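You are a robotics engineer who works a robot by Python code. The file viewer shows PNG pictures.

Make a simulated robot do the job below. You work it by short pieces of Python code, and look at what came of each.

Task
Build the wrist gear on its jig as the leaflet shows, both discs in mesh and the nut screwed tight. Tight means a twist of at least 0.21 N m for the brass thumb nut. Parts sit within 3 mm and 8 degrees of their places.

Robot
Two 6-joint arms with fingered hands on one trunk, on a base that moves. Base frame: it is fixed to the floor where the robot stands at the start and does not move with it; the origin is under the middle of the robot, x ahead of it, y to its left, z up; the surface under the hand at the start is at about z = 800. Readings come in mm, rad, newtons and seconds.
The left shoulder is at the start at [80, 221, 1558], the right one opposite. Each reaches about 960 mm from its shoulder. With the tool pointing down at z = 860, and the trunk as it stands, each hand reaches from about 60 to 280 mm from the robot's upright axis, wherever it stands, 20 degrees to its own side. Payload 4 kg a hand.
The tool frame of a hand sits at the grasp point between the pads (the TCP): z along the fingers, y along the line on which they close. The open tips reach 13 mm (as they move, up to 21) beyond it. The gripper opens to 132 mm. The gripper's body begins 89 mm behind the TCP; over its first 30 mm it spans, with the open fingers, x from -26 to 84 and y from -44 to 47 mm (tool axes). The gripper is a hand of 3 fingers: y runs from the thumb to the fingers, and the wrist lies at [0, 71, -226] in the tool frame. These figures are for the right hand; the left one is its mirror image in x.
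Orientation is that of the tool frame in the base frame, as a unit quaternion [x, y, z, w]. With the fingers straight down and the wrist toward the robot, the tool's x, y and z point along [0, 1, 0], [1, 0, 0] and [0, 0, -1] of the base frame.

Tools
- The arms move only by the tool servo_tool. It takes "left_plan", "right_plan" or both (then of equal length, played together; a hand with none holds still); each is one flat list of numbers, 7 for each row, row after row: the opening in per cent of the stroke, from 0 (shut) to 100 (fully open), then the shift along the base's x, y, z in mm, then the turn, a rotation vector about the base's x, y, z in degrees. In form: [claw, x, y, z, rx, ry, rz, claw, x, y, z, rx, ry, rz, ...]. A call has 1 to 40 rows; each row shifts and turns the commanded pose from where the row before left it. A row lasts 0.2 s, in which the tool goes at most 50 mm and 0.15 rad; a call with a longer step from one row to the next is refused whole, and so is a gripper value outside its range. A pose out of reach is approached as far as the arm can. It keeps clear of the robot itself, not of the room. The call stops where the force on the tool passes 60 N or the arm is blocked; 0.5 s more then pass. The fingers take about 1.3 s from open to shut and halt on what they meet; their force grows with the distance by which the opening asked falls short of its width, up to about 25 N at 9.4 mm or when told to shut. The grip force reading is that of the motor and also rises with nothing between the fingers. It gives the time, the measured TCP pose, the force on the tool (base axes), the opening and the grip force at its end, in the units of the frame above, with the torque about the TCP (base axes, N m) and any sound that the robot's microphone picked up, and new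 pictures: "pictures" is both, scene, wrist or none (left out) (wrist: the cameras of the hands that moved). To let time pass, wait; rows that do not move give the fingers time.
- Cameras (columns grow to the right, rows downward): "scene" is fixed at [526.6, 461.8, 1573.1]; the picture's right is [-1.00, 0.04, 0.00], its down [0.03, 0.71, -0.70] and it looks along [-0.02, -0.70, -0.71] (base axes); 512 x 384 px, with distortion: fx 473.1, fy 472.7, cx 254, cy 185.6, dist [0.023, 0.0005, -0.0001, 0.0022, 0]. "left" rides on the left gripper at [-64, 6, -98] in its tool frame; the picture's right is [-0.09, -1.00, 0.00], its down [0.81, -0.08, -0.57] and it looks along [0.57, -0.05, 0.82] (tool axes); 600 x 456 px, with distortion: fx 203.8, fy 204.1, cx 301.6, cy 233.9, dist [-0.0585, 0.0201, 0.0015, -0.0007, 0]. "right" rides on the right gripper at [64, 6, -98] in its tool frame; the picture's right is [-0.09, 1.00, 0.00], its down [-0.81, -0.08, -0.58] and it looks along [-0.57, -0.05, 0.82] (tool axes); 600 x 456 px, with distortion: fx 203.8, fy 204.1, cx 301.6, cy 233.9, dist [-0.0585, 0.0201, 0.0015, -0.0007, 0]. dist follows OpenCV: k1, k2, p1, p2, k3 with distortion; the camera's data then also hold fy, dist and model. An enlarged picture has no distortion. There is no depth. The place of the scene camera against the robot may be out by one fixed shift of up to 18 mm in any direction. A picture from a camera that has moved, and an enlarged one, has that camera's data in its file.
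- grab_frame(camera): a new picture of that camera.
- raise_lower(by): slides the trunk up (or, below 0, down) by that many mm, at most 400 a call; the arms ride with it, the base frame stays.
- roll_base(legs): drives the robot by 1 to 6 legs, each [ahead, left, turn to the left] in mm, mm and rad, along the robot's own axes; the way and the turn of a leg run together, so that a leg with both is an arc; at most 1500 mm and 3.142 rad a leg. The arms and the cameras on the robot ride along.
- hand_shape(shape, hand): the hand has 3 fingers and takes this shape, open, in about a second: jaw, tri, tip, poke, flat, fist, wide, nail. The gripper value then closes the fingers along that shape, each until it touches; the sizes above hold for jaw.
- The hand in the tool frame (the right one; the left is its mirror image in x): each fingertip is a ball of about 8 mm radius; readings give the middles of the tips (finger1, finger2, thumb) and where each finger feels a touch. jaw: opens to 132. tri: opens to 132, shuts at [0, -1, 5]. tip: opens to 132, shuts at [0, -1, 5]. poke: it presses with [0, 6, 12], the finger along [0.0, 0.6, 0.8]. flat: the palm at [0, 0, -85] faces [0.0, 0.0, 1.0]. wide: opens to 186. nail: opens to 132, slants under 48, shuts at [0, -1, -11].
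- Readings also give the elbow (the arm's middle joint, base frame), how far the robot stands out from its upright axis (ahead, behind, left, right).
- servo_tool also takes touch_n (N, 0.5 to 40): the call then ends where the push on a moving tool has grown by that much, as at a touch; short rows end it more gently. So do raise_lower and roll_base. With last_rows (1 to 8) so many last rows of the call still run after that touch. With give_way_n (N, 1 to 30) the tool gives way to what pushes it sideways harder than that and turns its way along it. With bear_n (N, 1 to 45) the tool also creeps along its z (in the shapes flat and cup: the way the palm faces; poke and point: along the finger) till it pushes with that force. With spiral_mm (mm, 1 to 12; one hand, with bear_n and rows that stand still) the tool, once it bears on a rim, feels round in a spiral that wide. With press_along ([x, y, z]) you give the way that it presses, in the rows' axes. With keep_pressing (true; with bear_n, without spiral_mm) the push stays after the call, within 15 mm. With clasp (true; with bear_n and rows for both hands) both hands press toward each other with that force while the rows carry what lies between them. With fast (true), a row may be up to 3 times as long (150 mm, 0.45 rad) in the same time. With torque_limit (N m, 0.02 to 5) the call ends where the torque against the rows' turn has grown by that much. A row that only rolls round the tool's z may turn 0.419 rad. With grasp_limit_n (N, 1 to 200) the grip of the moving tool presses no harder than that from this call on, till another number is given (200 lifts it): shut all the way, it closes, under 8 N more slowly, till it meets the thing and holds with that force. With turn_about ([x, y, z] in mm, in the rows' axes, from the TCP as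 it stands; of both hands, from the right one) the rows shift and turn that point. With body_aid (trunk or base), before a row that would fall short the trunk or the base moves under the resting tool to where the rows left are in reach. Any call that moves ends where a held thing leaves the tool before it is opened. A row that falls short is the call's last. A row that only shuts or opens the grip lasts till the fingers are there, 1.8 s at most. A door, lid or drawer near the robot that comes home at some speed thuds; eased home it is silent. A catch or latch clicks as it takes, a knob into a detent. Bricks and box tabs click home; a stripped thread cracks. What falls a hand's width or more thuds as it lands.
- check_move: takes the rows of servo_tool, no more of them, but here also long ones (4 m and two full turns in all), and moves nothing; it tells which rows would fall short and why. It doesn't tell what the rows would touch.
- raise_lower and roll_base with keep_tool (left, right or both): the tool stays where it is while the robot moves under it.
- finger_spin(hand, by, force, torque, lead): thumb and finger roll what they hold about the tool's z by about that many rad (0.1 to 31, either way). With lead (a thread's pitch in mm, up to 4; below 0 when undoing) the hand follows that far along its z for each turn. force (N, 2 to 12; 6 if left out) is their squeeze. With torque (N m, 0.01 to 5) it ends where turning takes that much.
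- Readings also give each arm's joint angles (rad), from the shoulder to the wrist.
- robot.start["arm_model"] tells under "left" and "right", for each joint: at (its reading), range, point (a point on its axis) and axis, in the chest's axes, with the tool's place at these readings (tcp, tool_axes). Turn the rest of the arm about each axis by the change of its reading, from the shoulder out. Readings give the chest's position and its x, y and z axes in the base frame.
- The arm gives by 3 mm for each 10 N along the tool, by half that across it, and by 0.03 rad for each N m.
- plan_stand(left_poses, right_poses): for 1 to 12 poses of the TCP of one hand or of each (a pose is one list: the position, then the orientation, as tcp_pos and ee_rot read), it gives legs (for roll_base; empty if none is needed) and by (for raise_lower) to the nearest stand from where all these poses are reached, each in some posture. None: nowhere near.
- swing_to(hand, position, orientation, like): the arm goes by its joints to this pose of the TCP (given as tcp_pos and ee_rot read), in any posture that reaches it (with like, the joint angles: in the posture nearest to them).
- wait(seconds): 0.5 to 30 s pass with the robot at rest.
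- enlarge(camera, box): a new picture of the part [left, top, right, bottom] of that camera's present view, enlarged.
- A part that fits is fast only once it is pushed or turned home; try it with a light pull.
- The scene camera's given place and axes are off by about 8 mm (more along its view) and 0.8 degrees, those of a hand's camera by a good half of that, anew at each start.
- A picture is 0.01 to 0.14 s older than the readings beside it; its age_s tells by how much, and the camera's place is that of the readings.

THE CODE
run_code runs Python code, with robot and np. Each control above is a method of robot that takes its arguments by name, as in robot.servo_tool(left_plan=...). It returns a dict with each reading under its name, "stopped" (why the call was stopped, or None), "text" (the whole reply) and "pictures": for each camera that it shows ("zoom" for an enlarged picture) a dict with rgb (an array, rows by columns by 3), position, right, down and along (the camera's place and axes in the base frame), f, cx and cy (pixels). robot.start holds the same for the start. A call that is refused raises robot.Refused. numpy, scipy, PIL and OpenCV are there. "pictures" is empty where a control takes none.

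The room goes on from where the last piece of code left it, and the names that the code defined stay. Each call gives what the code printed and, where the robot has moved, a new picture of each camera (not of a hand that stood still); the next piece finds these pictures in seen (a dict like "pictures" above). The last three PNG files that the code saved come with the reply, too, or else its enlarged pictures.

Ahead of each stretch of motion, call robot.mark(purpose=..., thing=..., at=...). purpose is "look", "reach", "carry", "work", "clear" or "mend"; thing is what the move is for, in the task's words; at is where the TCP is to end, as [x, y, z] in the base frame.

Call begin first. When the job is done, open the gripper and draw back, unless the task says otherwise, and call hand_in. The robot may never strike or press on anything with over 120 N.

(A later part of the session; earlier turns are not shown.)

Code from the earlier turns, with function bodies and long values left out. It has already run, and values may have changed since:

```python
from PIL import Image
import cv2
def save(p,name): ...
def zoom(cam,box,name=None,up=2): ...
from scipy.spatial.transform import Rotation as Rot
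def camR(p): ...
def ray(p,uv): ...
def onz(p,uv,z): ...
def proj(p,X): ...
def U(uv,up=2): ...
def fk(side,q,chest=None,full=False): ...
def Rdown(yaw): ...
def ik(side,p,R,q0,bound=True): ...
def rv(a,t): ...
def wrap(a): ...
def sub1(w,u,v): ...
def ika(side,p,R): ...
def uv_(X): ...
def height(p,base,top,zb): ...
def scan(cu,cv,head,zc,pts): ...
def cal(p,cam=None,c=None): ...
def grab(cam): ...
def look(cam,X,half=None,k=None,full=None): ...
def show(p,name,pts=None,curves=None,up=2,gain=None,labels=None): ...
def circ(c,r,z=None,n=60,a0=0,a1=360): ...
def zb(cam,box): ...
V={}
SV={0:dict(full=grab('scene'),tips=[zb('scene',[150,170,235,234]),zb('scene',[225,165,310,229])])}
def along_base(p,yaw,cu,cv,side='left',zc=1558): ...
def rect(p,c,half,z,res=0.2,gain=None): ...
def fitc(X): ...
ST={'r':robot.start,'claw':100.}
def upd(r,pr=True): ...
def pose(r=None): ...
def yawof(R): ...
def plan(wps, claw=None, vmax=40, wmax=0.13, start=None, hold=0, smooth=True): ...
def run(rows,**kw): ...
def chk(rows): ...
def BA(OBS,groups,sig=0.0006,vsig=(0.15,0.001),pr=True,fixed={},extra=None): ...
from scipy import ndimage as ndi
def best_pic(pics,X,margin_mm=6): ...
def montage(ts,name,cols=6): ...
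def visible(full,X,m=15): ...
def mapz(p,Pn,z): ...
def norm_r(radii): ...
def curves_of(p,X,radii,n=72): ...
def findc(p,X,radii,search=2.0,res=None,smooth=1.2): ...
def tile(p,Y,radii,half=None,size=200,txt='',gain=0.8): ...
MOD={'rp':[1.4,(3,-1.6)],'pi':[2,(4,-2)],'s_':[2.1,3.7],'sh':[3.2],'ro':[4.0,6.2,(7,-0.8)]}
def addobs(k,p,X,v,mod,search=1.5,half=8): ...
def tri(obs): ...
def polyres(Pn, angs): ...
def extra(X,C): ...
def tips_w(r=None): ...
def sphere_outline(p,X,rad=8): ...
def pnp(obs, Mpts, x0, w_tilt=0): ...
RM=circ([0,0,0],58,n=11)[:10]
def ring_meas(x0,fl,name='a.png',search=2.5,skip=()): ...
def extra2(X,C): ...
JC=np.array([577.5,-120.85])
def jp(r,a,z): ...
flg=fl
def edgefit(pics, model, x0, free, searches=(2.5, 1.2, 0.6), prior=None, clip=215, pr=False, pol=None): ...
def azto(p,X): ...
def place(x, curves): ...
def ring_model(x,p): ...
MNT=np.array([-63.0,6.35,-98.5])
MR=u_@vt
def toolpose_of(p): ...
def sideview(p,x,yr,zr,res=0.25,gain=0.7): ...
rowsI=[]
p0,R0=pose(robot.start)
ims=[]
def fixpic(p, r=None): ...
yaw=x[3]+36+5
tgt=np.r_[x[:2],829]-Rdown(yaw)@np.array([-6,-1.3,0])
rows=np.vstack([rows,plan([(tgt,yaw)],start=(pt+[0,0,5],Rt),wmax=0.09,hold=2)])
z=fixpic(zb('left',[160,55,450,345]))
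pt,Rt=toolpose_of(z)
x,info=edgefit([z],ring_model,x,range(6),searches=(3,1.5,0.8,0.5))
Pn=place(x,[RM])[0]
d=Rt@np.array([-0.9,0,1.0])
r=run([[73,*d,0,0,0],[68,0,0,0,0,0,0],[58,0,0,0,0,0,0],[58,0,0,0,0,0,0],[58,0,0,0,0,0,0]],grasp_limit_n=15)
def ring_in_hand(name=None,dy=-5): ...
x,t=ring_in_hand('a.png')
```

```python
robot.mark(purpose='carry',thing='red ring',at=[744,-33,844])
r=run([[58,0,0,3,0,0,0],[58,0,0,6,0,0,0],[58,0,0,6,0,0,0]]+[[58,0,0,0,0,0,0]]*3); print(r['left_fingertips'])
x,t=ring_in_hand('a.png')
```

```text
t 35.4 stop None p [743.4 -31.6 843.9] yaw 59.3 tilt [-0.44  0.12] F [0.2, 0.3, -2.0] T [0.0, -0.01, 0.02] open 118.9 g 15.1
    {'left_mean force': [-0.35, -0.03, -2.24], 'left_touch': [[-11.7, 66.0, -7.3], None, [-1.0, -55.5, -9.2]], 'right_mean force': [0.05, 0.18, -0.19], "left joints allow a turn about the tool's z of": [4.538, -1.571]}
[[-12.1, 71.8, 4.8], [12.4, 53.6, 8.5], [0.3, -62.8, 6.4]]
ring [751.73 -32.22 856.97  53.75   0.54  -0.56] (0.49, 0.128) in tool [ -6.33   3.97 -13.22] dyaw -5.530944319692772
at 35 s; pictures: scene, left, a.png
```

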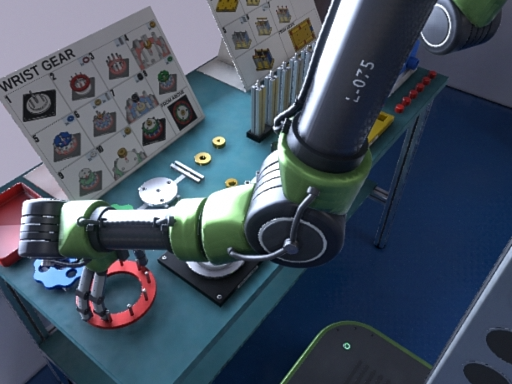

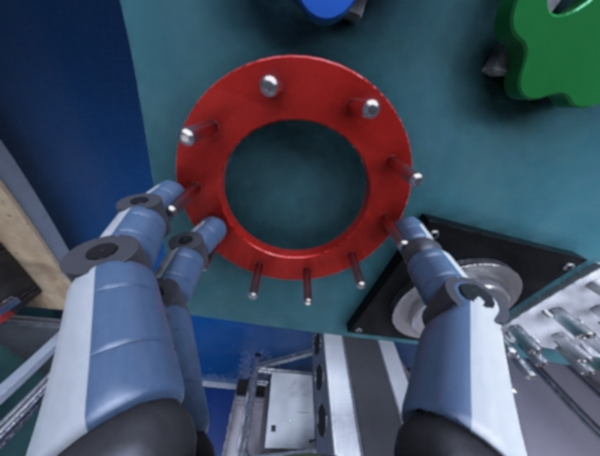

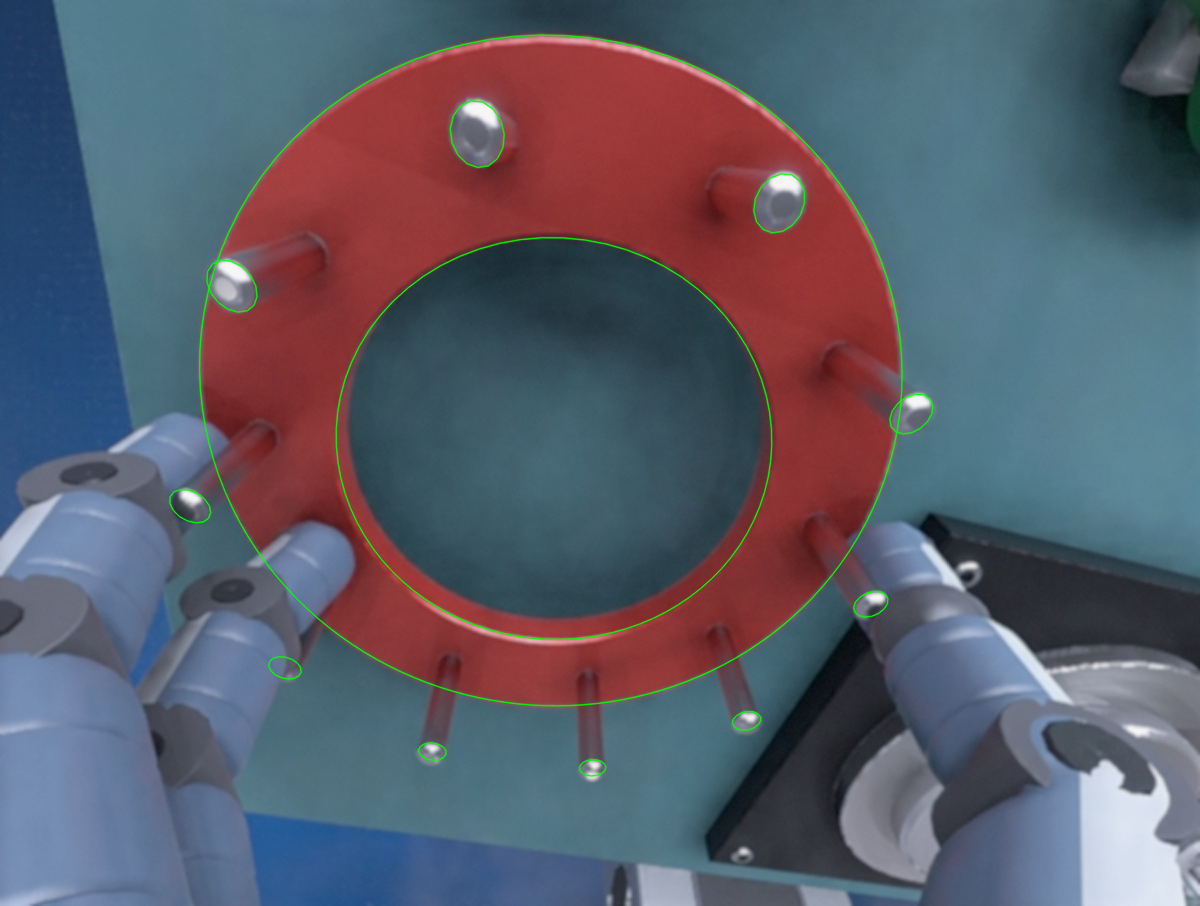

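```python
yaw=49.9+5.5; rt=np.array([-6.3,4.0,0])
tgt=np.r_[JC,865]-Rdown(yaw)@rt
p,R=pose()
robot.mark(purpose='carry',thing='red ring',at=[float(tgt[0]),float(tgt[1]),848])
d=tgt-p; d[2]=0
rows=plan([(p+d*0.1+[0,0,50],None,None,22),(np.r_[(p+d*0.38)[:2],931],yaw,None,25),(np.r_[(p+d*0.93)[:2],931],yaw,None,25),(np.r_[tgt[:2],926],yaw,None,12),(tgt,yaw,None,15)],hold=2)
print(len(rows)); r=run(rows); print(tgt,r['left_fingertips'])
x,t=ring_in_hand('a.png')
```

```text
18
t 39.1 stop None p [ 570.8 -122.   865.5] yaw 55.2 tilt [ 0.18 -0.18] F [-0.3, 0.7, -3.7] T [-0.01, -0.01, 0.01] open 118.8 g 15.4
    {'left_mean force': [0.36, -0.22, -3.19], 'left_touch': [[-11.2, 65.0, -6.0], None, [-2.1, -56.0, -8.6]], 'right_mean force': [0.18, 0.41, -0.07], "left joints allow a turn about the tool's z of": [1.222, -1.047]}
[ 570.04 -120.57  865.  ] [[-11.7, 71.5, 5.3], [12.4, 53.6, 8.5], [0.3, -62.8, 6.4]]
ring [ 577.99 -123.23  878.63   49.85    0.11   -0.96] (0.46, 0.117) in tool [ -6.96   3.59 -13.04] dyaw -5.355732883889885
at 39 s; pictures: scene, left, a.png
```

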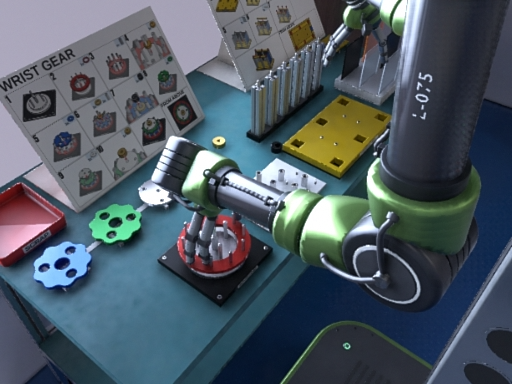

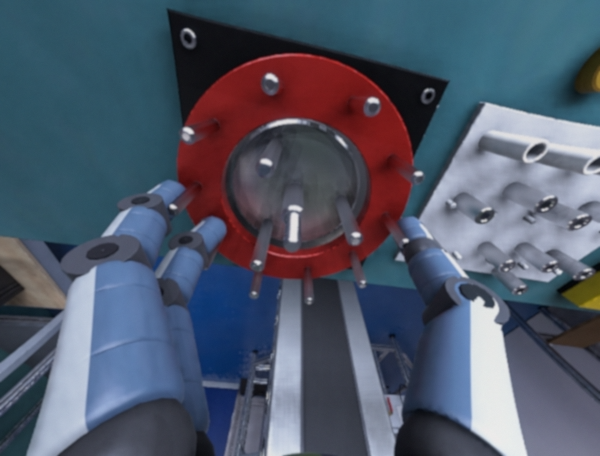

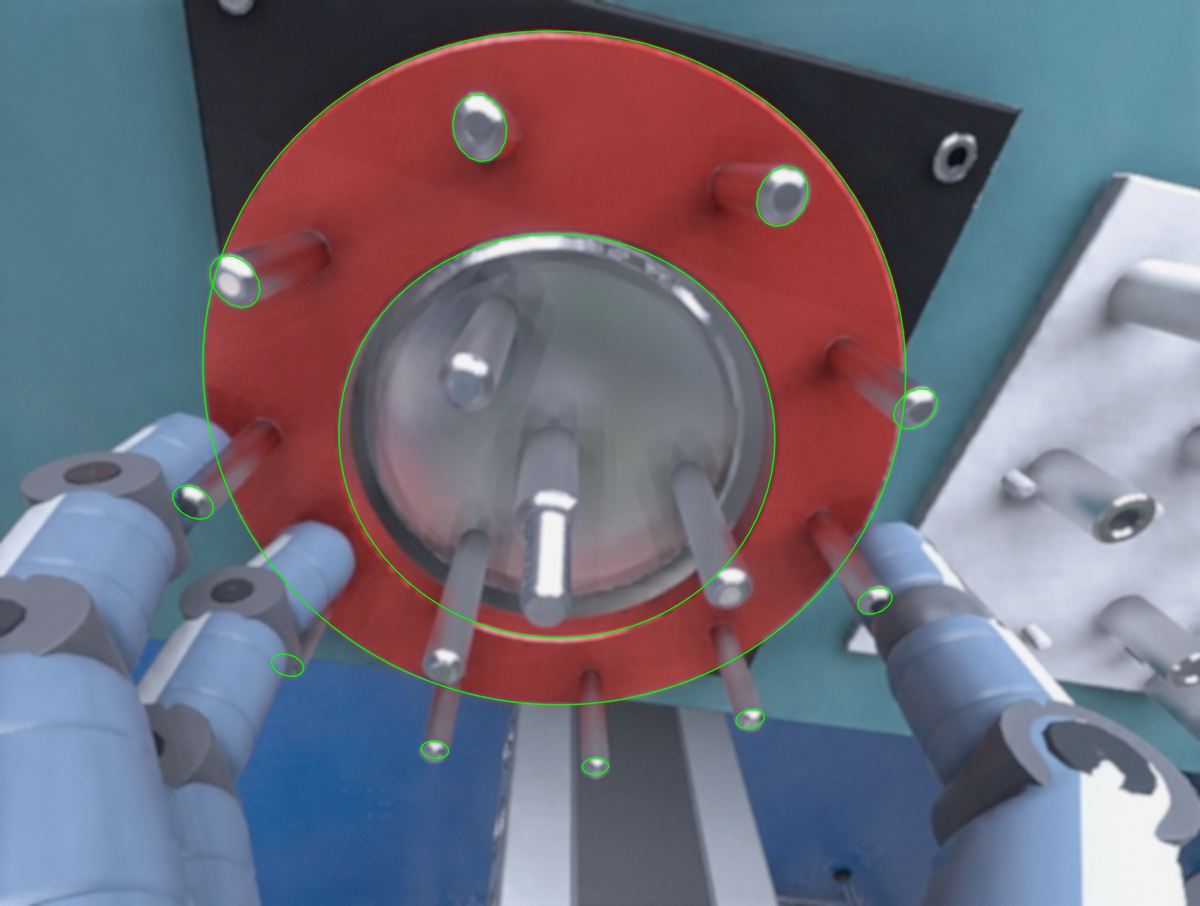

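```python
_rect=rect
def findc(p,X,radii,search=2.0,res=None,smooth=1.2,clip=190):
    X=np.array(X,float); cs=curves_of(p,X,radii); rmax=max(np.abs(c[0]).max() for c in cs); res=res or max(0.07,rmax/120)
    half=rmax+search+1.5; im=np.minimum(rect(p,X,half,X[2],res).astype(np.float32),clip); n=im.shape[0]
    g=np.sqrt(im+4); s=smooth
    gx=ndi.gaussian_filter(g,(s,s,0),order=(1,0,0)); gy=ndi.gaussian_filter(g,(s,s,0),order=(0,1,0))
    Jxx=(gx*gx).sum(2);Jyy=(gy*gy).sum(2);Jxy=(gx*gy).sum(2)
    Q=np.vstack([c[0] for c in cs]);ct=np.concatenate([c[1] for c in cs]);st=np.concatenate([c[2] for c in cs])
    def score(D):
        ii=(n-1)/2-(D[:,0:1]+Q[:,0])/res; jj=(n-1)/2-(D[:,1:2]+Q[:,1])/res
        a,b,c=[ndi.map_coordinates(J,[ii,jj],order=1) for J in (Jxx,Jyy,Jxy)]
        rad=np.maximum(a*ct*ct+b*st*st+2*c*ct*st,0); tan=np.maximum(a+b-rad,0)
        return (np.tanh((rad+1e-9)**0.25/0.5)*rad/(rad+4*tan+1e-9)).mean(1)
    gr=np.arange(-search,search+1e-6,1.5*res); D=np.stack(np.meshgrid(gr,gr,indexing='ij'),-1).reshape(-1,2); sc=score(D); d=D[np.argmax(sc)]
    gr=np.arange(-2*res,2*res+1e-6,res/3); D=d+np.stack(np.meshgrid(gr,gr,indexing='ij'),-1).reshape(-1,2); sc=score(D); d=D[np.argmax(sc)]
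    Y=X+np.r_[d,0]
    return Y,proj(cal(p),Y)[0],sc.max()
JF={'pinB':jp(32,0,879.3),'pinA':jp(32,120,879.3),'pinC':jp(32,240,879.3),'shaft':jp(0,0,890.85),'s_top':jp(98.99,45,815.5),'s_left':jp(98.99,135,815.5),'s_bot':jp(98.99,225,815.5),'s_right':jp(98.99,315,815.5)}
MOD['pi']=[2.0,(4,-2.8)]; MOD['s_']=[2.1,(4.2,-0.8)]; MOD['sh']=[3.15,(4,-1.2,(0,360))]
def lookf(X,k=5,full=None): return fixpic(look('left',X,k=k,full=full))
fl=grab('left'); ts=[]; obs=[]; ks=['pinA','pinB','pinC','shaft','s_top','s_left']
for k in ks:
    z=lookf(JF[k],full=fl); Y,uv,sc=findc(z,JF[k],MOD[k[:2]],search=3); ts.append(tile(z,Y,MOD[k[:2]],half=8,txt=k)); obs.append((z,uv)); print(k,Y-JF[k],round(sc,2))
montage(ts,'a.png')
xj,e,_=pnp(obs,np.array([JF[k] for k in ks])-np.r_[JC,850],np.r_[JC,850,0]); print(xj[:4],np.degrees(xj[4:]),e)
```

```text
pinA [ 0.13 -0.46  0.  ] 0.56
pinB [-0.16 -0.48  0.  ] 0.54
pinC [ 0.55 -0.58  0.  ] 0.48
shaft [ 0.8  -0.85  0.  ] 0.52
s_top [ 0.04 -0.38  0.  ] 0.81
s_left [-0.29 -1.    0.  ] 0.82
[ 577.61 -121.35  849.64   -0.09] [-0.07  0.21] [0.25 0.44 0.13 0.3  0.13 0.11]
at 39 s; pictures: a.png
```

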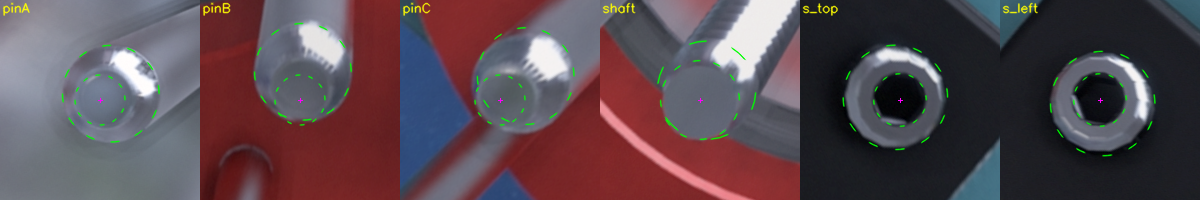

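```python
c=58
rows=[[c,-0.7,1.2,-2,0,0,0],[c,-0.35,0.6,-3,0,0,0]]+[[c,0,0,-2,0,0,0]]*6+[[c,0,0,-1,0,0,0]]*6
r=run(rows,touch_n=5); print(r['left_fingertips'])
x,t=ring_in_hand('a.png')
```

```text
t 42.0 stop stopped in row 12 (left hand): the force on the tool changed by as much as was asked; the commanded pose now lies on the row's line, as far along as the tool got p [ 569.2 -118.7  847.2] yaw 55.3 tilt [ 0.04 -0.25] F [1.8, 0.1, -0.4] T [-0.1, 0.09, 0.03] open 119.0 g 15.4
    {'left_touch': [[-12.5, 63.7, -4.9], None, [-2.1, -56.5, -7.6]], "left joints allow a turn about the tool's z of": [1.396, -1.047], 'stopped in row 12 (left hand)': "the force on the tool changed by as much as was asked; the commanded pose now lies on the row's line, as far along as the tool got"}
[[-11.1, 69.4, 4.9], [12.4, 53.6, 8.5], [0.6, -64.0, 4.7]]
ring [ 577.64 -121.4   861.04   50.     -0.03   -0.11] (0.49, 0.101) in tool [ -7.31   2.51 -13.33] dyaw -5.297883133879559
at 42 s; pictures: scene, left, a.png
```

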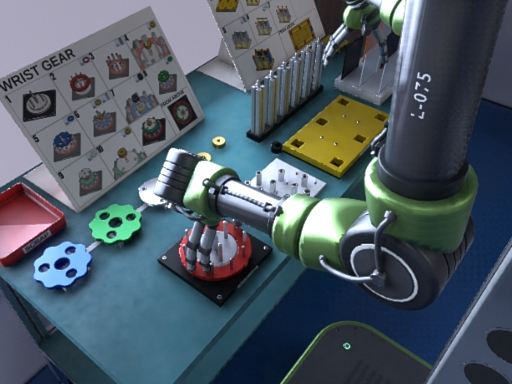

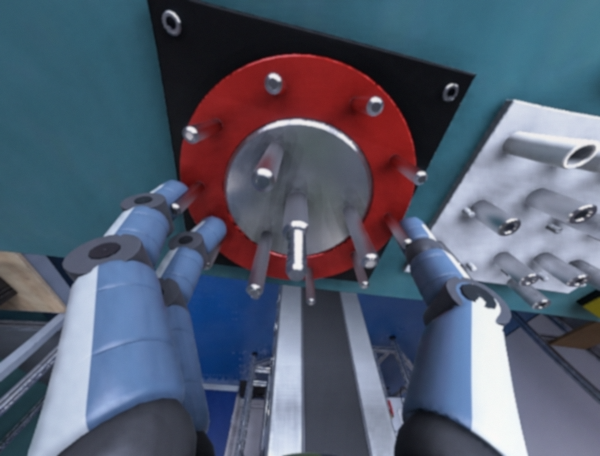

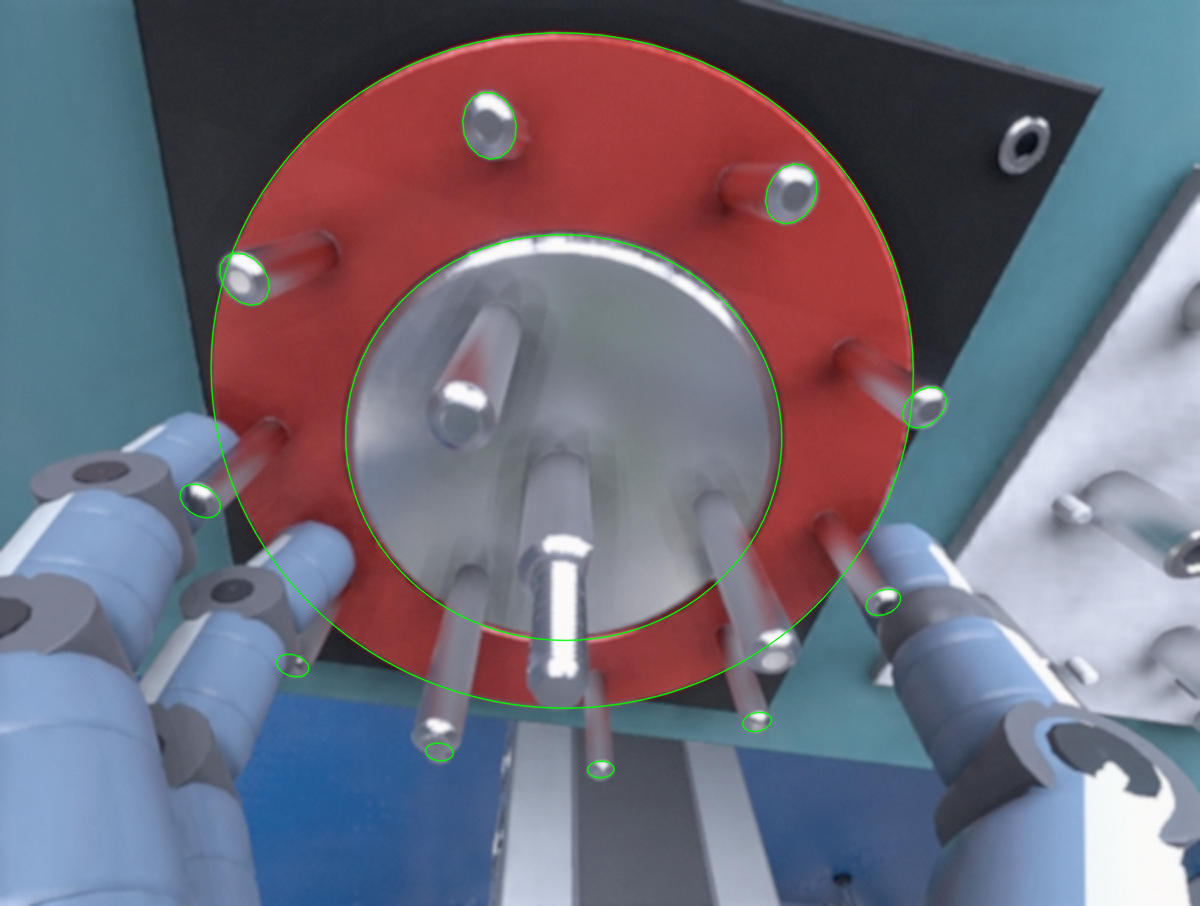

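```python
zp=V[1]['z'][-1]
rol_px=[(448,495),(659,495),(735,590),(884,637),(218,629),(247,764),(447,733),(594,767),(453,860),(687,824)]
slv_px=[(700,288),(845,376),(979,458)]
peg_px=[(316,441),(572,574),(693,633),(802,690),(116,620),(246,677),(367,730),(480,783),(589,832)]
ROL=onz(cal(zp),U(rol_px),836.5); SLV=onz(cal(zp),U(slv_px),843); PEG=onz(cal(zp),U(peg_px),815)
fl=grab('left'); fs=grab('scene')
MOD['ro']=[3.3,4.2,6.1,(7,-0.9)]; MOD['sl']=[4.4,6]
ts=[]; 
for name,arr,mod in (('r',ROL,MOD['ro']),('s',SLV,MOD['sl'])):
    for i,x in enumerate(arr):
        ob=[]
        cands=[best_pic(V[1]['z'],x,8),best_pic(SV[3]['z'],x,8),lookf(x,k=6,full=fl) if visible(fl,x,10) else None]
        for z in cands:
            if z is None: ts.append(np.zeros((130,130,3),np.uint8)); continue
            Y,uv,sc=findc(z,x,mod,search=5); ts.append(tile(z,Y,mod,half=10,size=130,txt='%s%d %.2f'%(name,i,sc))); ob.append((cal(z),uv,sc))
        ob=[o[:2] for o in ob if o[2]>0.38]
        print(name,i,x,tri(ob) if len(ob)>1 else None)
montage(ts,'a.png',9)
```

```text
r 0 [712.66  14.6  836.5 ] None
r 1 [702.09 -22.51 836.5 ] None
r 2 [683.61 -32.82 836.5 ] None
r 3 [667.84 -59.27 836.5 ] None
r 4 [704.81  65.48 836.5 ] None
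r 5 [680.84  71.68 836.5 ] None
r 6 [675.    29.31 836.5 ] None
r 7 [660.39   2.09 836.5 ] None
r 8 [650.38  37.38 836.5 ] None
r 9 [643.76 -13.97 836.5 ] None
s 0 [727.18 -35.43 843.  ] None
s 1 [709.65 -56.42 843.  ] None
s 2 [692.1  -77.32 843.  ] None
at 42 s; pictures: a.png
```

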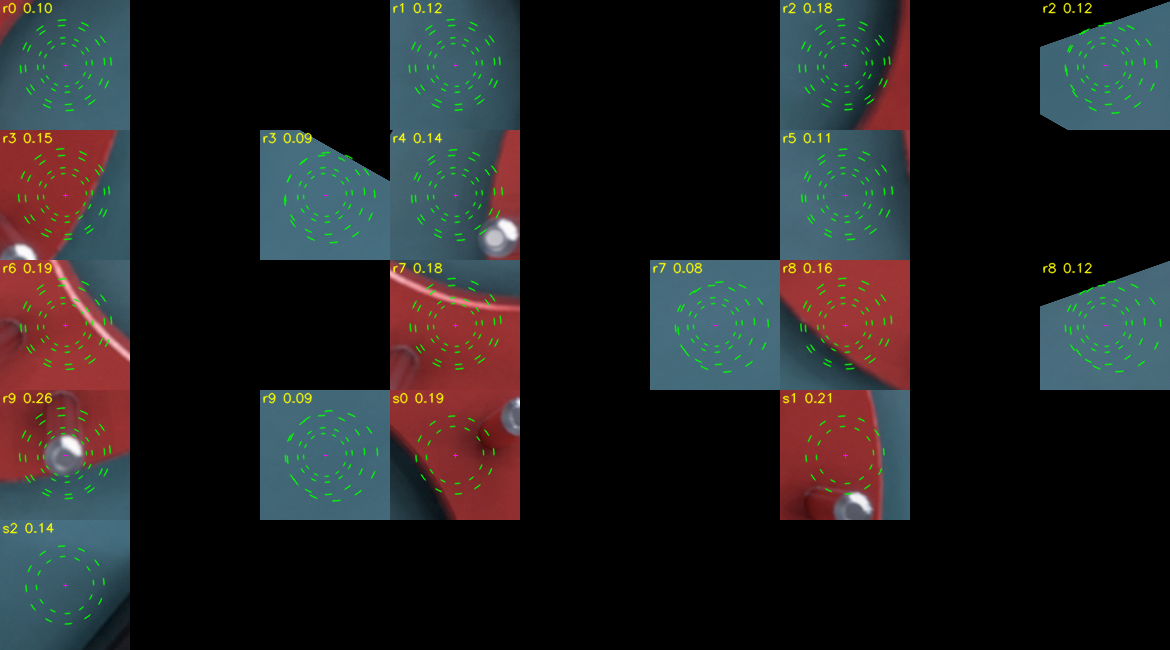

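```python
zp=V[1]['z'][-3]
ROL=onz(cal(zp),U(rol_px),836.5); SLV=onz(cal(zp),U(slv_px),843); PEG=onz(cal(zp),U(peg_px),815)
ts=[]; 
for name,arr,mod in (('r',ROL,MOD['ro']),('s',SLV,MOD['sl'])):
    for i,x in enumerate(arr):
        ob=[]
        cands=[zp,best_pic(SV[3]['z'],x,8),lookf(x,k=6,full=fl) if visible(fl,x,10) else None]
        for z in cands:
            if z is None: ts.append(np.zeros((130,130,3),np.uint8)); continue
            Y,uv,sc=findc(z,x,mod,search=5); ts.append(tile(z,Y,mod,half=10,size=130,txt='%s%d %.2f'%(name,i,sc))); ob.append((cal(z),uv,sc))
        ob=[o[:2] for o in ob if o[2]>0.38]
        print(name,i,x,tri(ob) if len(ob)>1 else None)
montage(ts,'a.png',9)
```

```text
r 0 [ 496.6 -231.9  836.5] (array([ 494.79, -233.86,  835.66]), [np.float64(0.4117567808672924), np.float64(0.1347128443590805), np.float64(0.291263066899488)])
r 1 [ 485.62 -270.4   836.5 ] (array([ 483.57, -272.81,  835.62]), [np.float64(0.39611853418345827), np.float64(0.07723171015551832), np.float64(0.3245388113932111)])
r 2 [ 456.   -293.05  836.5 ] (array([ 453.78, -294.88,  836.07]), [np.float64(0.14274939215608734), np.float64(0.142749392155974)])
r 3 [ 434.04 -326.91  836.5 ] (array([ 431.88, -328.97,  835.87]), [np.float64(0.1151631655069034), np.float64(0.11516316550701095)])
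r 4 [ 473.5  -196.05  836.5 ] None
r 5 [ 431.16 -209.2   836.5 ] None
r 6 [ 429.28 -248.61  836.5 ] (array([ 427.31, -250.16,  835.82]), [np.float64(0.29742532669670246), np.float64(0.08278427844649001), np.float64(0.23118394879529391)])
r 7 [ 409.39 -282.26  836.5 ] (array([ 407.03, -283.92,  835.78]), [np.float64(0.3249152785258296), np.float64(0.07821037611096053), np.float64(0.25222664401126055)])
r 8 [ 385.26 -260.88  836.5 ] (array([ 382.75, -262.64,  835.89]), [np.float64(0.3454225499786472), np.float64(0.10237354853689798), np.float64(0.254343951608457)])
r 9 [ 383.8  -308.35  836.5 ] (array([ 382.15, -309.05,  836.96]), [np.float64(0.10684464883241489), np.float64(0.10684464883230502)])
s 0 [ 536.85 -254.79  843.  ] (array([ 535.67, -256.21,  842.28]), [np.float64(0.6332402483059824), np.float64(0.07100451468613057), np.float64(0.5702316702135941)])
s 1 [ 511.04 -285.35  843.  ] (array([ 510.  , -286.13,  842.8 ]), [np.float64(0.1826495828004945), np.float64(0.18264958280054625)])
s 2 [ 485.1  -315.93  843.  ] None
at 42 s; pictures: a.png
```

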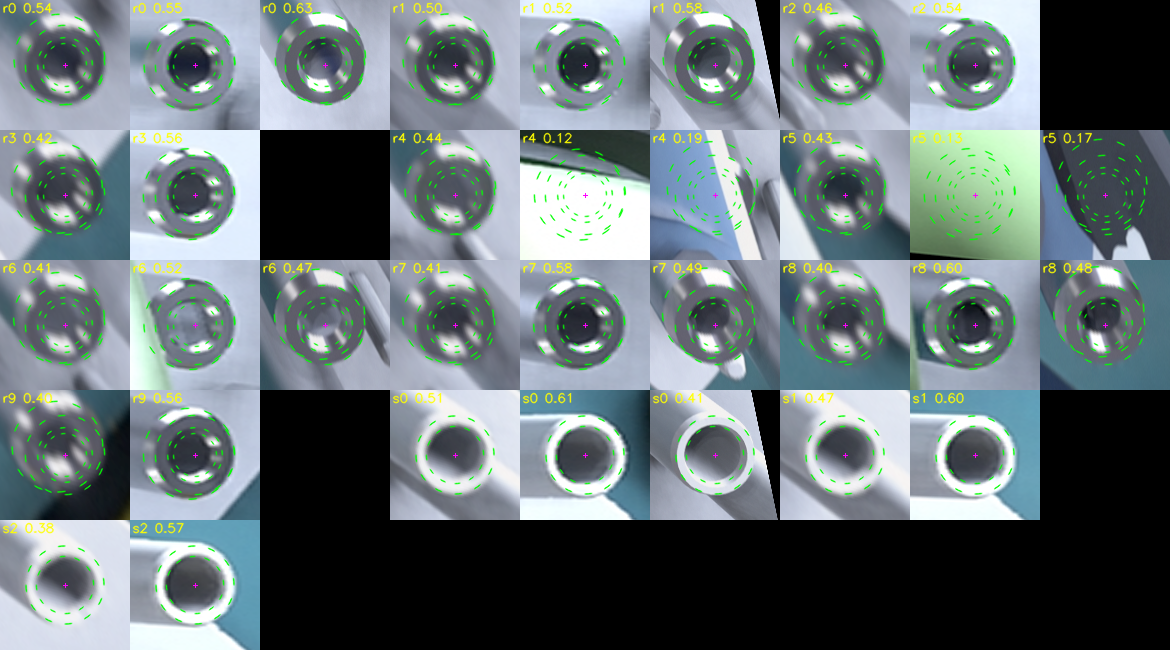

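```python
ROL=np.array([(494.8,-233.9),(483.6,-272.8),(453.8,-294.9),(431.9,-329.0),(472.2,-197.2),(429.3,-211),(427.3,-250.2),(407,-283.9),(382.8,-262.6),(382,-310)]); ROL=np.c_[ROL,np.full(10,835.8)]
SLV=np.array([(535.7,-256.2,842.3),(510,-286.8,842.3),(484,-317.5,842.3)])
def feas(p,yaw,dz=0,R=None):
    r=ST['r']; c=np.array(r['chest position'])+[0,0,dz]; Rb=np.array(r['chest axes']).T
    so=[x for x in ika('left',Rb.T@(np.array(p,float)-c),Rb.T@(Rdown(yaw) if R is None else R)) if x[0][5]<0]
    return so[0] if so else (None,-1)
def yawrange(p,dz=0):
    ok=[y for y in range(-60,300,5) if (lambda s: s[1]>0.06 and abs(s[0][5])>0.25 and s[0][3]>0.3)(feas(p,y,dz))]
    out=[];
    for y in ok:
        if out and y==out[-1][1]+5: out[-1][1]=y
        else: out.append([y,y])
    return out
for k,p_ in dict(r4=(472,-197,830),r4up=(472,-197,915),r9=(382,-310,830),r9up=(382,-310,880),r3=(432,-329,830),s0=(535,-256,840),j0=jp(58,0,860),j0up=jp(58,0,915),j180=jp(58,180,860),j180up=jp(58,180,915),j90up=jp(58,90,915),j270=jp(58,270,860),j270up=jp(58,270,915)).items(): print(k,yawrange(p_))
robot.mark(purpose='clear',thing='red ring',at=[569,-119,910])
r=upd(robot.hand_shape(shape='tip',hand='left')); ST['claw']=100.; print(r['left_fingertips'])
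p,R=pose()
robot.mark(purpose='reach',thing='roller',at=[472.2,-197.2,860])
rows=plan([(p+[0,0,40],None,100,20),(p+[-8,-6,65],None,95,20),((505,-172,912),60,45,25),((474,-196,885),60,22,25),((472.2,-197.2,860),60,19,14)],hold=2)
r=run(rows); print(r['left_fingertips'])
```

```text
r4 [[-55, 95], [110, 255]]
r4up [[-10, 90], [110, 215]]
r9 [[-60, 80], [95, 295]]
r9up [[-55, 80], [95, 230]]
r3 [[-55, 85], [100, 245]]
s0 [[-60, 100], [115, 295]]
j0 [[-20, 105], [125, 250]]
j0up [[0, 105], [125, 230]]
j180 [[5, 130], [145, 265]]
j180up [[25, 130], [145, 250]]
j90up [[15, 120], [135, 240]]
j270 [[-10, 115], [130, 250]]
j270up [[10, 115], [130, 235]]
t 42.9 stop None p [ 569.  -118.6  847. ] yaw 55.3 tilt [ 0.18 -0.18] F [0.4, 0.8, -0.4] T [0.01, 0.02, 0.02] open 130.3 g 0.0
    {'left_touch': [[-11.9, 63.9, -9.7], None, None]}
[[-11.8, 73.9, 5.0], [12.0, 74.7, 6.4], [-0.2, -73.0, 3.5]]
t 46.2 stop None p [ 473.2 -198.   860. ] yaw 60.0 tilt [ 0.11 -0.03] F [0.2, -0.2, -0.7] T [-0.01, 0.0, -0.01] open 24.3 g 0.0
    {'left_mean force': [0.28, -0.36, -0.29], 'right_mean force': [-0.03, -0.2, -0.03], "left joints allow a turn about the tool's z of": [1.745, -0.524]}
[[-11.6, 20.9, 6.1], [11.5, 19.2, 5.4], [-0.5, -21.9, 3.3]]
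at 46 s; pictures: scene, left
```

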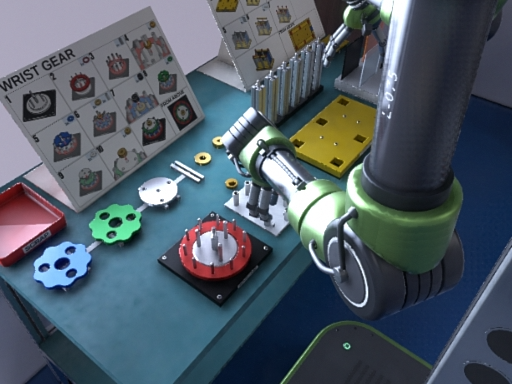

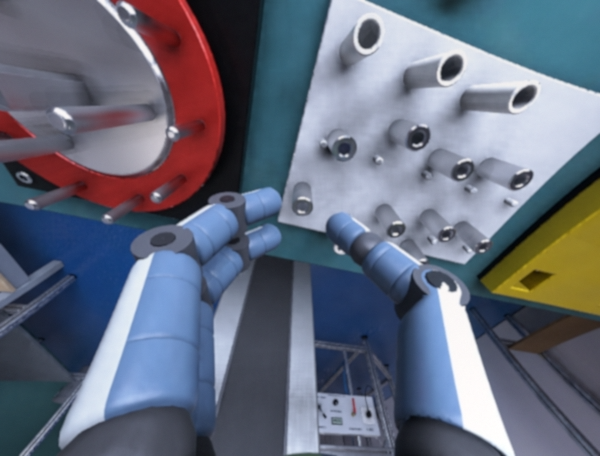

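```python
fl=fixpic(grab('left')); fs=grab('scene')
zS=look('scene',np.r_[JC,845],k=4.5,full=fs)
x,info=edgefit([zS],ring_model,[577.5,-120.9,861,50,0,0],[0,1,3],searches=(2,1,0.6)); print('ring scene',x,info)
ts=[]
for i,x in enumerate(ROL):
    z=lookf(x,k=6,full=fl); Y,uv,sc=findc(z,x,MOD['ro'],search=2.5); ts.append(tile(z,Y,MOD['ro'],half=10,size=170,txt='r%d %.2f'%(i,sc))); print(i,Y-x,round(sc,2))
for i,x in enumerate(SLV):
    z=lookf(x,k=6,full=fl); Y,uv,sc=findc(z,x,MOD['sl'],search=2.5); ts.append(tile(z,Y,MOD['sl'],half=10,size=170,txt='s%d %.2f'%(i,sc))); print(i,Y-x,round(sc,2))
montage(ts,'a.png',7)
z=fixpic(zb('left',[200,130,420,296])); T=tips_w(); show(z,'b.png',curves=[sphere_outline(z,t) for t in T],gain=0.8)
Image.fromarray(np.hstack([sideview(fl,0,(-70,0),(-90,20),res=0.15),sideview(fl,-12,(0,70),(-90,20),res=0.15)])).save('c.png')
```

```text
ring scene [ 576.93 -121.23  861.     50.12    0.      0.  ] (0.49, 0.14)
0 [ 1.09 -1.16  0.  ] 0.7
1 [ 1.05 -1.3   0.  ] 0.67
2 [ 0.8  -2.14  0.  ] 0.67
3 [ 0.84 -2.06  0.  ] 0.68
4 [ 0.44 -1.16  0.  ] 0.66
5 [-0.11 -0.63  0.  ] 0.3
6 [ 0.59 -1.39  0.  ] 0.65
7 [ 0.49 -1.6   0.  ] 0.62
8 [ 0.15 -1.74  0.  ] 0.23
9 [ 0.17 -2.16  0.  ] 0.51
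0 [ 0.99 -1.5   0.  ] 0.7
1 [ 0.86 -1.71  0.  ] 0.66
2 [ 1.07 -1.74  0.  ] 0.49
at 46 s; pictures: a.png, b.png, c.png
```

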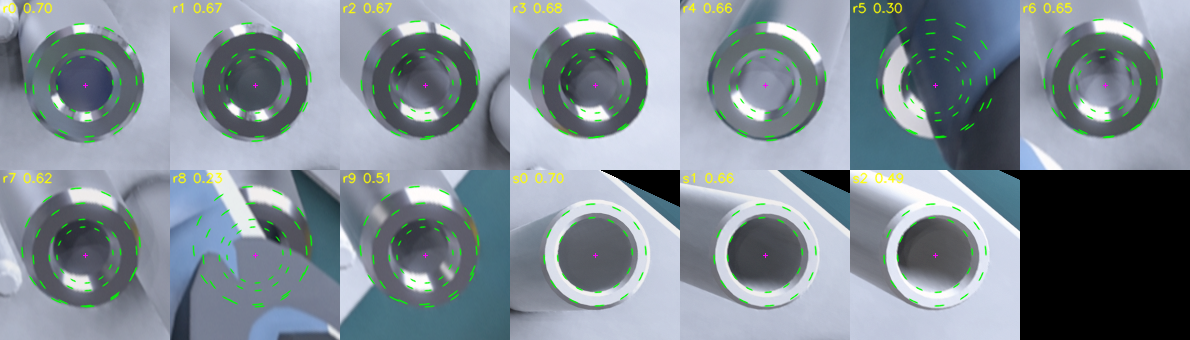

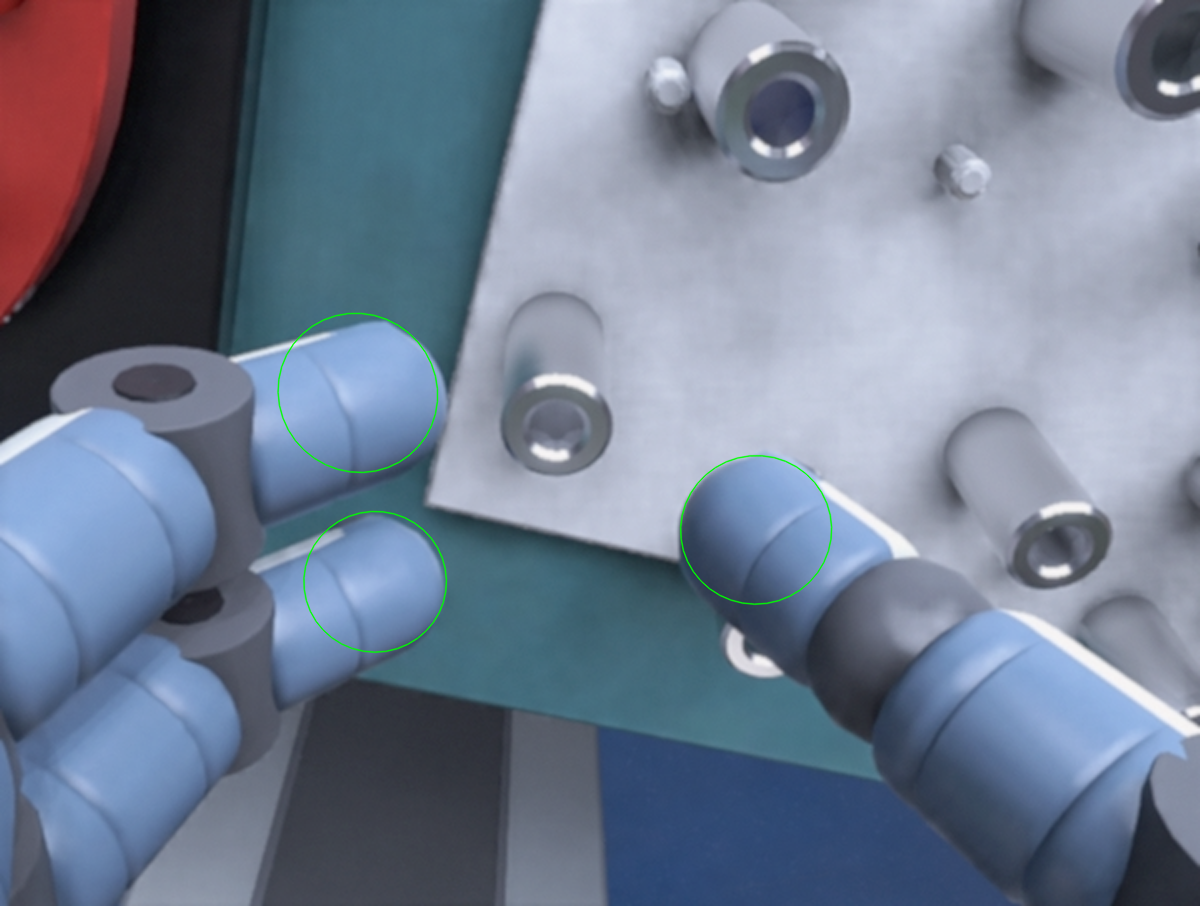

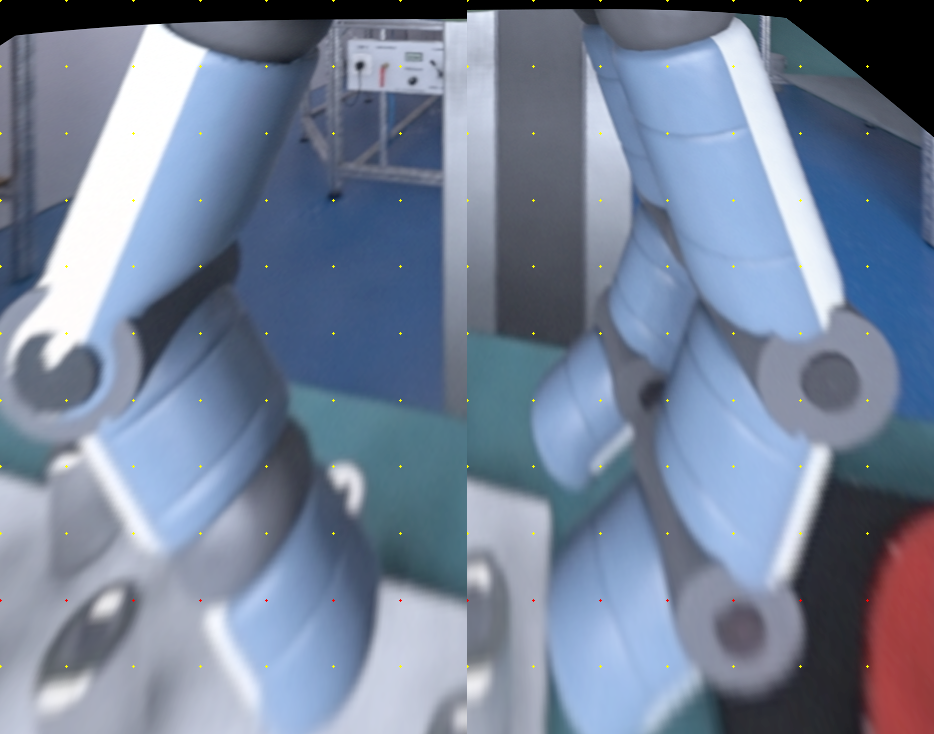

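```python
ROL[:,:2]+=[0.6,-1.4]; SLV[:,:2]+=[0.9,-1.6]
def hand_pts(w):
    # sample spheres (x,y,z,r) of the tip shape, tool frame
    out=[]
    def seg(a,b,ra,rb,n=6):
        for t in np.linspace(0,1,n): out.append([*(np.array(a)*(1-t)+np.array(b)*t),ra*(1-t)+rb*t])
    for x in (-12,12):
        tip=(x,8+w/2,5.5); dip=(x,8+w/2+16-0.1*w,-14.5); pip=(x,40+0.17*w,-45.5)
        seg(tip,dip,8,9.3); seg(dip,pip,9.3,10.3); seg(pip,(x,30,-90),10.3,10.5)
    tip=(0,-9-w/2,4); dip=(0,-9-w/2-15+0.1*w,-16); pip=(0,-45-0.17*w,-44.5)
    seg(tip,dip,8.7,9.5); seg(dip,pip,9.5,11); seg(pip,(0,-30,-90),11,11)
    return np.array(out)
def clear(tcp,yaw,w,cyls):
    H=hand_pts(w); Pw=H[:,:3]@Rdown(yaw).T+tcp; cy=np.array(cyls)
    dr=np.linalg.norm(Pw[:,None,:2]-cy[None,:,:2],axis=2)-cy[None,:,3]; dz=Pw[:,None,2]-cy[None,:,2]
    d=np.where(dz>0,np.hypot(np.maximum(dr,0),dz),dr)-H[:,3:4]
    return d.min()
JCY=[[*jp(32,a,879.3),4] for a in (0,120,240)]+[[*jp(0,0,890.9),4],[*jp(0,0,868.5),6.5]]
RA=50.0
def rpin(k,z=861): a=np.radians(RA+36*k); return np.r_[JC+58*np.array([np.cos(a),np.sin(a)]),z]
YC=2.8
for k in range(10):
    cyl=JCY+[[*rpin(j),7] for j in range(10) if j!=k]
    s=''
    for yaw in range(10,111,10):
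        for dz in np.arange(0,25,1):
            tcp=rpin(k,858.2+dz)-Rdown(yaw)@[0,YC,0]
            if min(clear(tcp,yaw,w,cyl) for w in (7,15))>1.5: break
        s+=' %3d'%dz
    print(k,'h%4d'%((RA+36*k)%360),s,yawrange(rpin(k,915))[0])
print('pick, all present')
for i in range(10):
    cyl=[[*ROL[j],7] for j in range(10) if j!=i]+[[*s,6] for s in SLV]
    print(i,' '.join('%5.1f'%clear(np.r_[ROL[i,:2],833]-Rdown(yaw)@[0,YC,0],yaw,18,cyl) for yaw in range(0,91,10)))
```

```text
0 h  50    3   5   0   1   5   1   0   5   3   5  10 [25, 130]
1 h  86   11  11   9  24  24  24  24  24   4   0   0 [25, 125]
2 h 122   24  24   6  10  11  10   6   0   0   0  24 [15, 120]
3 h 158    8   8  10  10   0   3   9  11  11   9   3 [5, 110]
4 h 194   21  20   2   7   8   8   5   1   0   5  10 [5, 105]
5 h 230   24  24  24  24  20  24  24  24  24  24  24 [0, 105]
6 h 266    0   1   5   8   8   7   0  20  20  18  14 [5, 110]
7 h 302   11  11   9   3   0  11  11   8   8   6  11 [10, 115]
8 h 338    0   0   6  10  11  10   6  24  24  24  24 [15, 120]
9 h  14    4  24  24  24  24  24   9  11  11   9   4 [20, 125]
pick, all present
0   2.5   4.9   8.8  12.3   7.8   3.3  -0.2  -2.0  -1.8   0.5
1 -10.2  -8.1  -4.0  -4.3  -4.7  -2.7   0.8   3.9   0.3  -1.3
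2  -3.0  -3.0  -1.8   1.1   0.9  -1.6  -2.8  -2.7  -0.7   2.4
3   6.7   3.2   0.7  -0.1   0.8   2.9   4.4   1.6   0.1   0.1
4   4.6   2.2   1.6   3.0   6.1  10.3  15.0  17.8  13.3   8.6
5   3.9   6.0   7.8   4.9   3.5   3.9   3.8  -0.1  -2.4  -2.8
6   4.9   2.8   2.7   4.6   0.6  -2.1  -2.8  -1.7   1.4   3.5
7   5.4   2.8   0.0  -2.6  -5.2  -5.5  -3.4   0.2  -0.7  -3.2
8  -5.3  -2.3   1.1   4.0   4.4   5.1   7.4   7.0   4.4   3.6
9  -0.6  -3.1  -3.7  -2.5   0.5   1.4  -1.9  -3.6  -3.4  -1.4
at 46 s; pictures: none, as the robot has not moved
```

```python
import itertools
YR={k:yawrange(rpin(k,912))[0] for k in range(10)}
cost={}
for k in range(10):
    for L in (0,1):
        for Rr_ in (0,1):
            cyl=JCY+[[*rpin(k-1),7 if L else 3],[*rpin(k+1),7 if Rr_ else 3]]
            best=None
            for yaw in range(YR[k][0],YR[k][1]-4,3):
                for dz in np.arange(0,30,1):
                    tcp=rpin(k,859+dz)-Rdown(yaw)@[0,YC,0]; c=min(clear(tcp,yaw,w,cyl) for w in (7,13))
                    if c>1.5: break
                sc=dz+abs(yaw-55)*0.02-min(c,3.5)*0.6
                if best is None or sc<best[0]: best=(sc,yaw,dz,round(c,1))
            cost[k,L,Rr_]=best
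bestc=None
for e in itertools.product((0,1),repeat=10):  # e[k]=1: k before k+1
    if sum(e) in (0,10): continue
    tot=sum(cost[k,e[k-1],1-e[k]][0] for k in range(10))
    if bestc is None or tot<bestc[0]: bestc=(tot,e)
e=bestc[1]; print(bestc)
for k in range(10): print(k,[cost[k,a,b][1:] for a,b in ((0,0),(1,0),(0,1),(1,1))],'->',cost[k,e[k-1],1-e[k]][1:])
```

```text
(np.float64(3.957297234911279), (0, 0, 1, 0, 0, 0, 1, 1, 0, 1))
0 [(64, np.int64(0), np.float64(4.2)), (64, np.int64(0), np.float64(4.2)), (64, np.int64(0), np.float64(4.2)), (64, np.int64(0), np.float64(4.2))] -> (64, np.int64(0), np.float64(4.2))
1 [(101, np.int64(0), np.float64(4.8)), (101, np.int64(0), np.float64(4.8)), (101, np.int64(0), np.float64(4.8)), (101, np.int64(0), np.float64(4.8))] -> (101, np.int64(0), np.float64(4.8))
2 [(72, np.int64(0), np.float64(4.2)), (75, np.int64(0), np.float64(3.8)), (81, np.int64(0), np.float64(3.9)), (81, np.int64(0), np.float64(3.9))] -> (72, np.int64(0), np.float64(4.2))
3 [(56, np.int64(0), np.float64(5.4)), (53, np.int64(0), np.float64(3.3)), (56, np.int64(0), np.float64(3.5)), (53, np.int64(0), np.float64(3.3))] -> (53, np.int64(0), np.float64(3.3))
4 [(39, np.int64(0), np.float64(3.8)), (84, np.int64(0), np.float64(3.6)), (39, np.int64(0), np.float64(3.8)), (84, np.int64(0), np.float64(3.6))] -> (39, np.int64(0), np.float64(3.8))
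5 [(51, np.int64(20), np.float64(2.0)), (51, np.int64(20), np.float64(2.0)), (51, np.int64(20), np.float64(2.0)), (51, np.int64(20), np.float64(2.0))] -> (51, np.int64(20), np.float64(2.0))
6 [(62, np.int64(0), np.float64(4.1)), (62, np.int64(0), np.float64(4.1)), (14, np.int64(0), np.float64(4.3)), (14, np.int64(0), np.float64(4.3))] -> (62, np.int64(0), np.float64(4.1))
7 [(46, np.int64(0), np.float64(4.5)), (46, np.int64(0), np.float64(4.2)), (49, np.int64(0), np.float64(3.1)), (49, np.int64(0), np.float64(3.1))] -> (46, np.int64(0), np.float64(4.2))
8 [(30, np.int64(0), np.float64(3.5)), (18, np.int64(0), np.float64(4.2)), (24, np.int64(0), np.float64(4.2)), (18, np.int64(0), np.float64(4.2))] -> (18, np.int64(0), np.float64(4.2))
9 [(68, np.int64(0), np.float64(2.3)), (116, np.int64(0), np.float64(3.5)), (68, np.int64(0), np.float64(1.8)), (119, np.int64(0), np.float64(3.3))] -> (68, np.int64(0), np.float64(2.3))
at 46 s; pictures: none, as the robot has not moved
```

```python
def pct(w): return w/131.9*100
def see_circle(X,mod,search=2.5,k=6,full=None):
    z=lookf(X,k=k,full=full); Y,uv,sc=findc(z,X,mod,search=search); pt,Rt=toolpose_of(z)
    return Y,sc,z,pt,Rt
def to_tool(X,z): pt,Rt=toolpose_of(z); return (np.array(X)-pt)@Rt
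Y,sc,z,pt,Rt=see_circle(ROL[4],MOD['ro']); print(Y,sc,to_tool(Y,z))
tgt=np.r_[Y[:2],833]-Rdown(60)@[0,YC,0]
robot.mark(purpose='reach',thing='roller',at=[float(v) for v in tgt])
rows=plan([(np.r_[tgt[:2],850],60,pct(18),10),(tgt,60,pct(18),9)],start=(pt,Rt),hold=2)
r=run(rows); print(r['left_fingertips'])
Y,sc,z,pt,Rt=see_circle(Y,MOD['ro']); print(Y,sc,to_tool(Y,z))
T=tips_w(); z=lookf(Y,k=4); show(z,'a.png',curves=[circ(Y,6.1),circ(Y,7,Y[2]-29)]+[sphere_outline(z,t) for t in T])
```

```text
[ 472.61 -198.35  835.8 ] 0.6647926977023378 [ 0.57 -0.58 24.54]
t 47.7 stop None p [ 469.8 -200.7  833.7] yaw 60.0 tilt [ 0.11 -0.03] F [0.0, 0.4, -0.1] T [-0.02, 0.03, 0.01] open 17.6 g 0.1
    {'left_mean force': [0.15, 0.34, -0.01], 'right_mean force': [-0.15, -0.16, -0.27], "left joints allow a turn about the tool's z of": [5.411, -0.524]}
[[-11.7, 15.4, 5.2], [12.3, 17.1, 5.9], [0.1, -18.4, 4.0]]
[ 472.21 -197.67  835.8 ] 0.6609220538961561 [-0.66  3.36 -1.97]
at 48 s; pictures: scene, left, a.png
```

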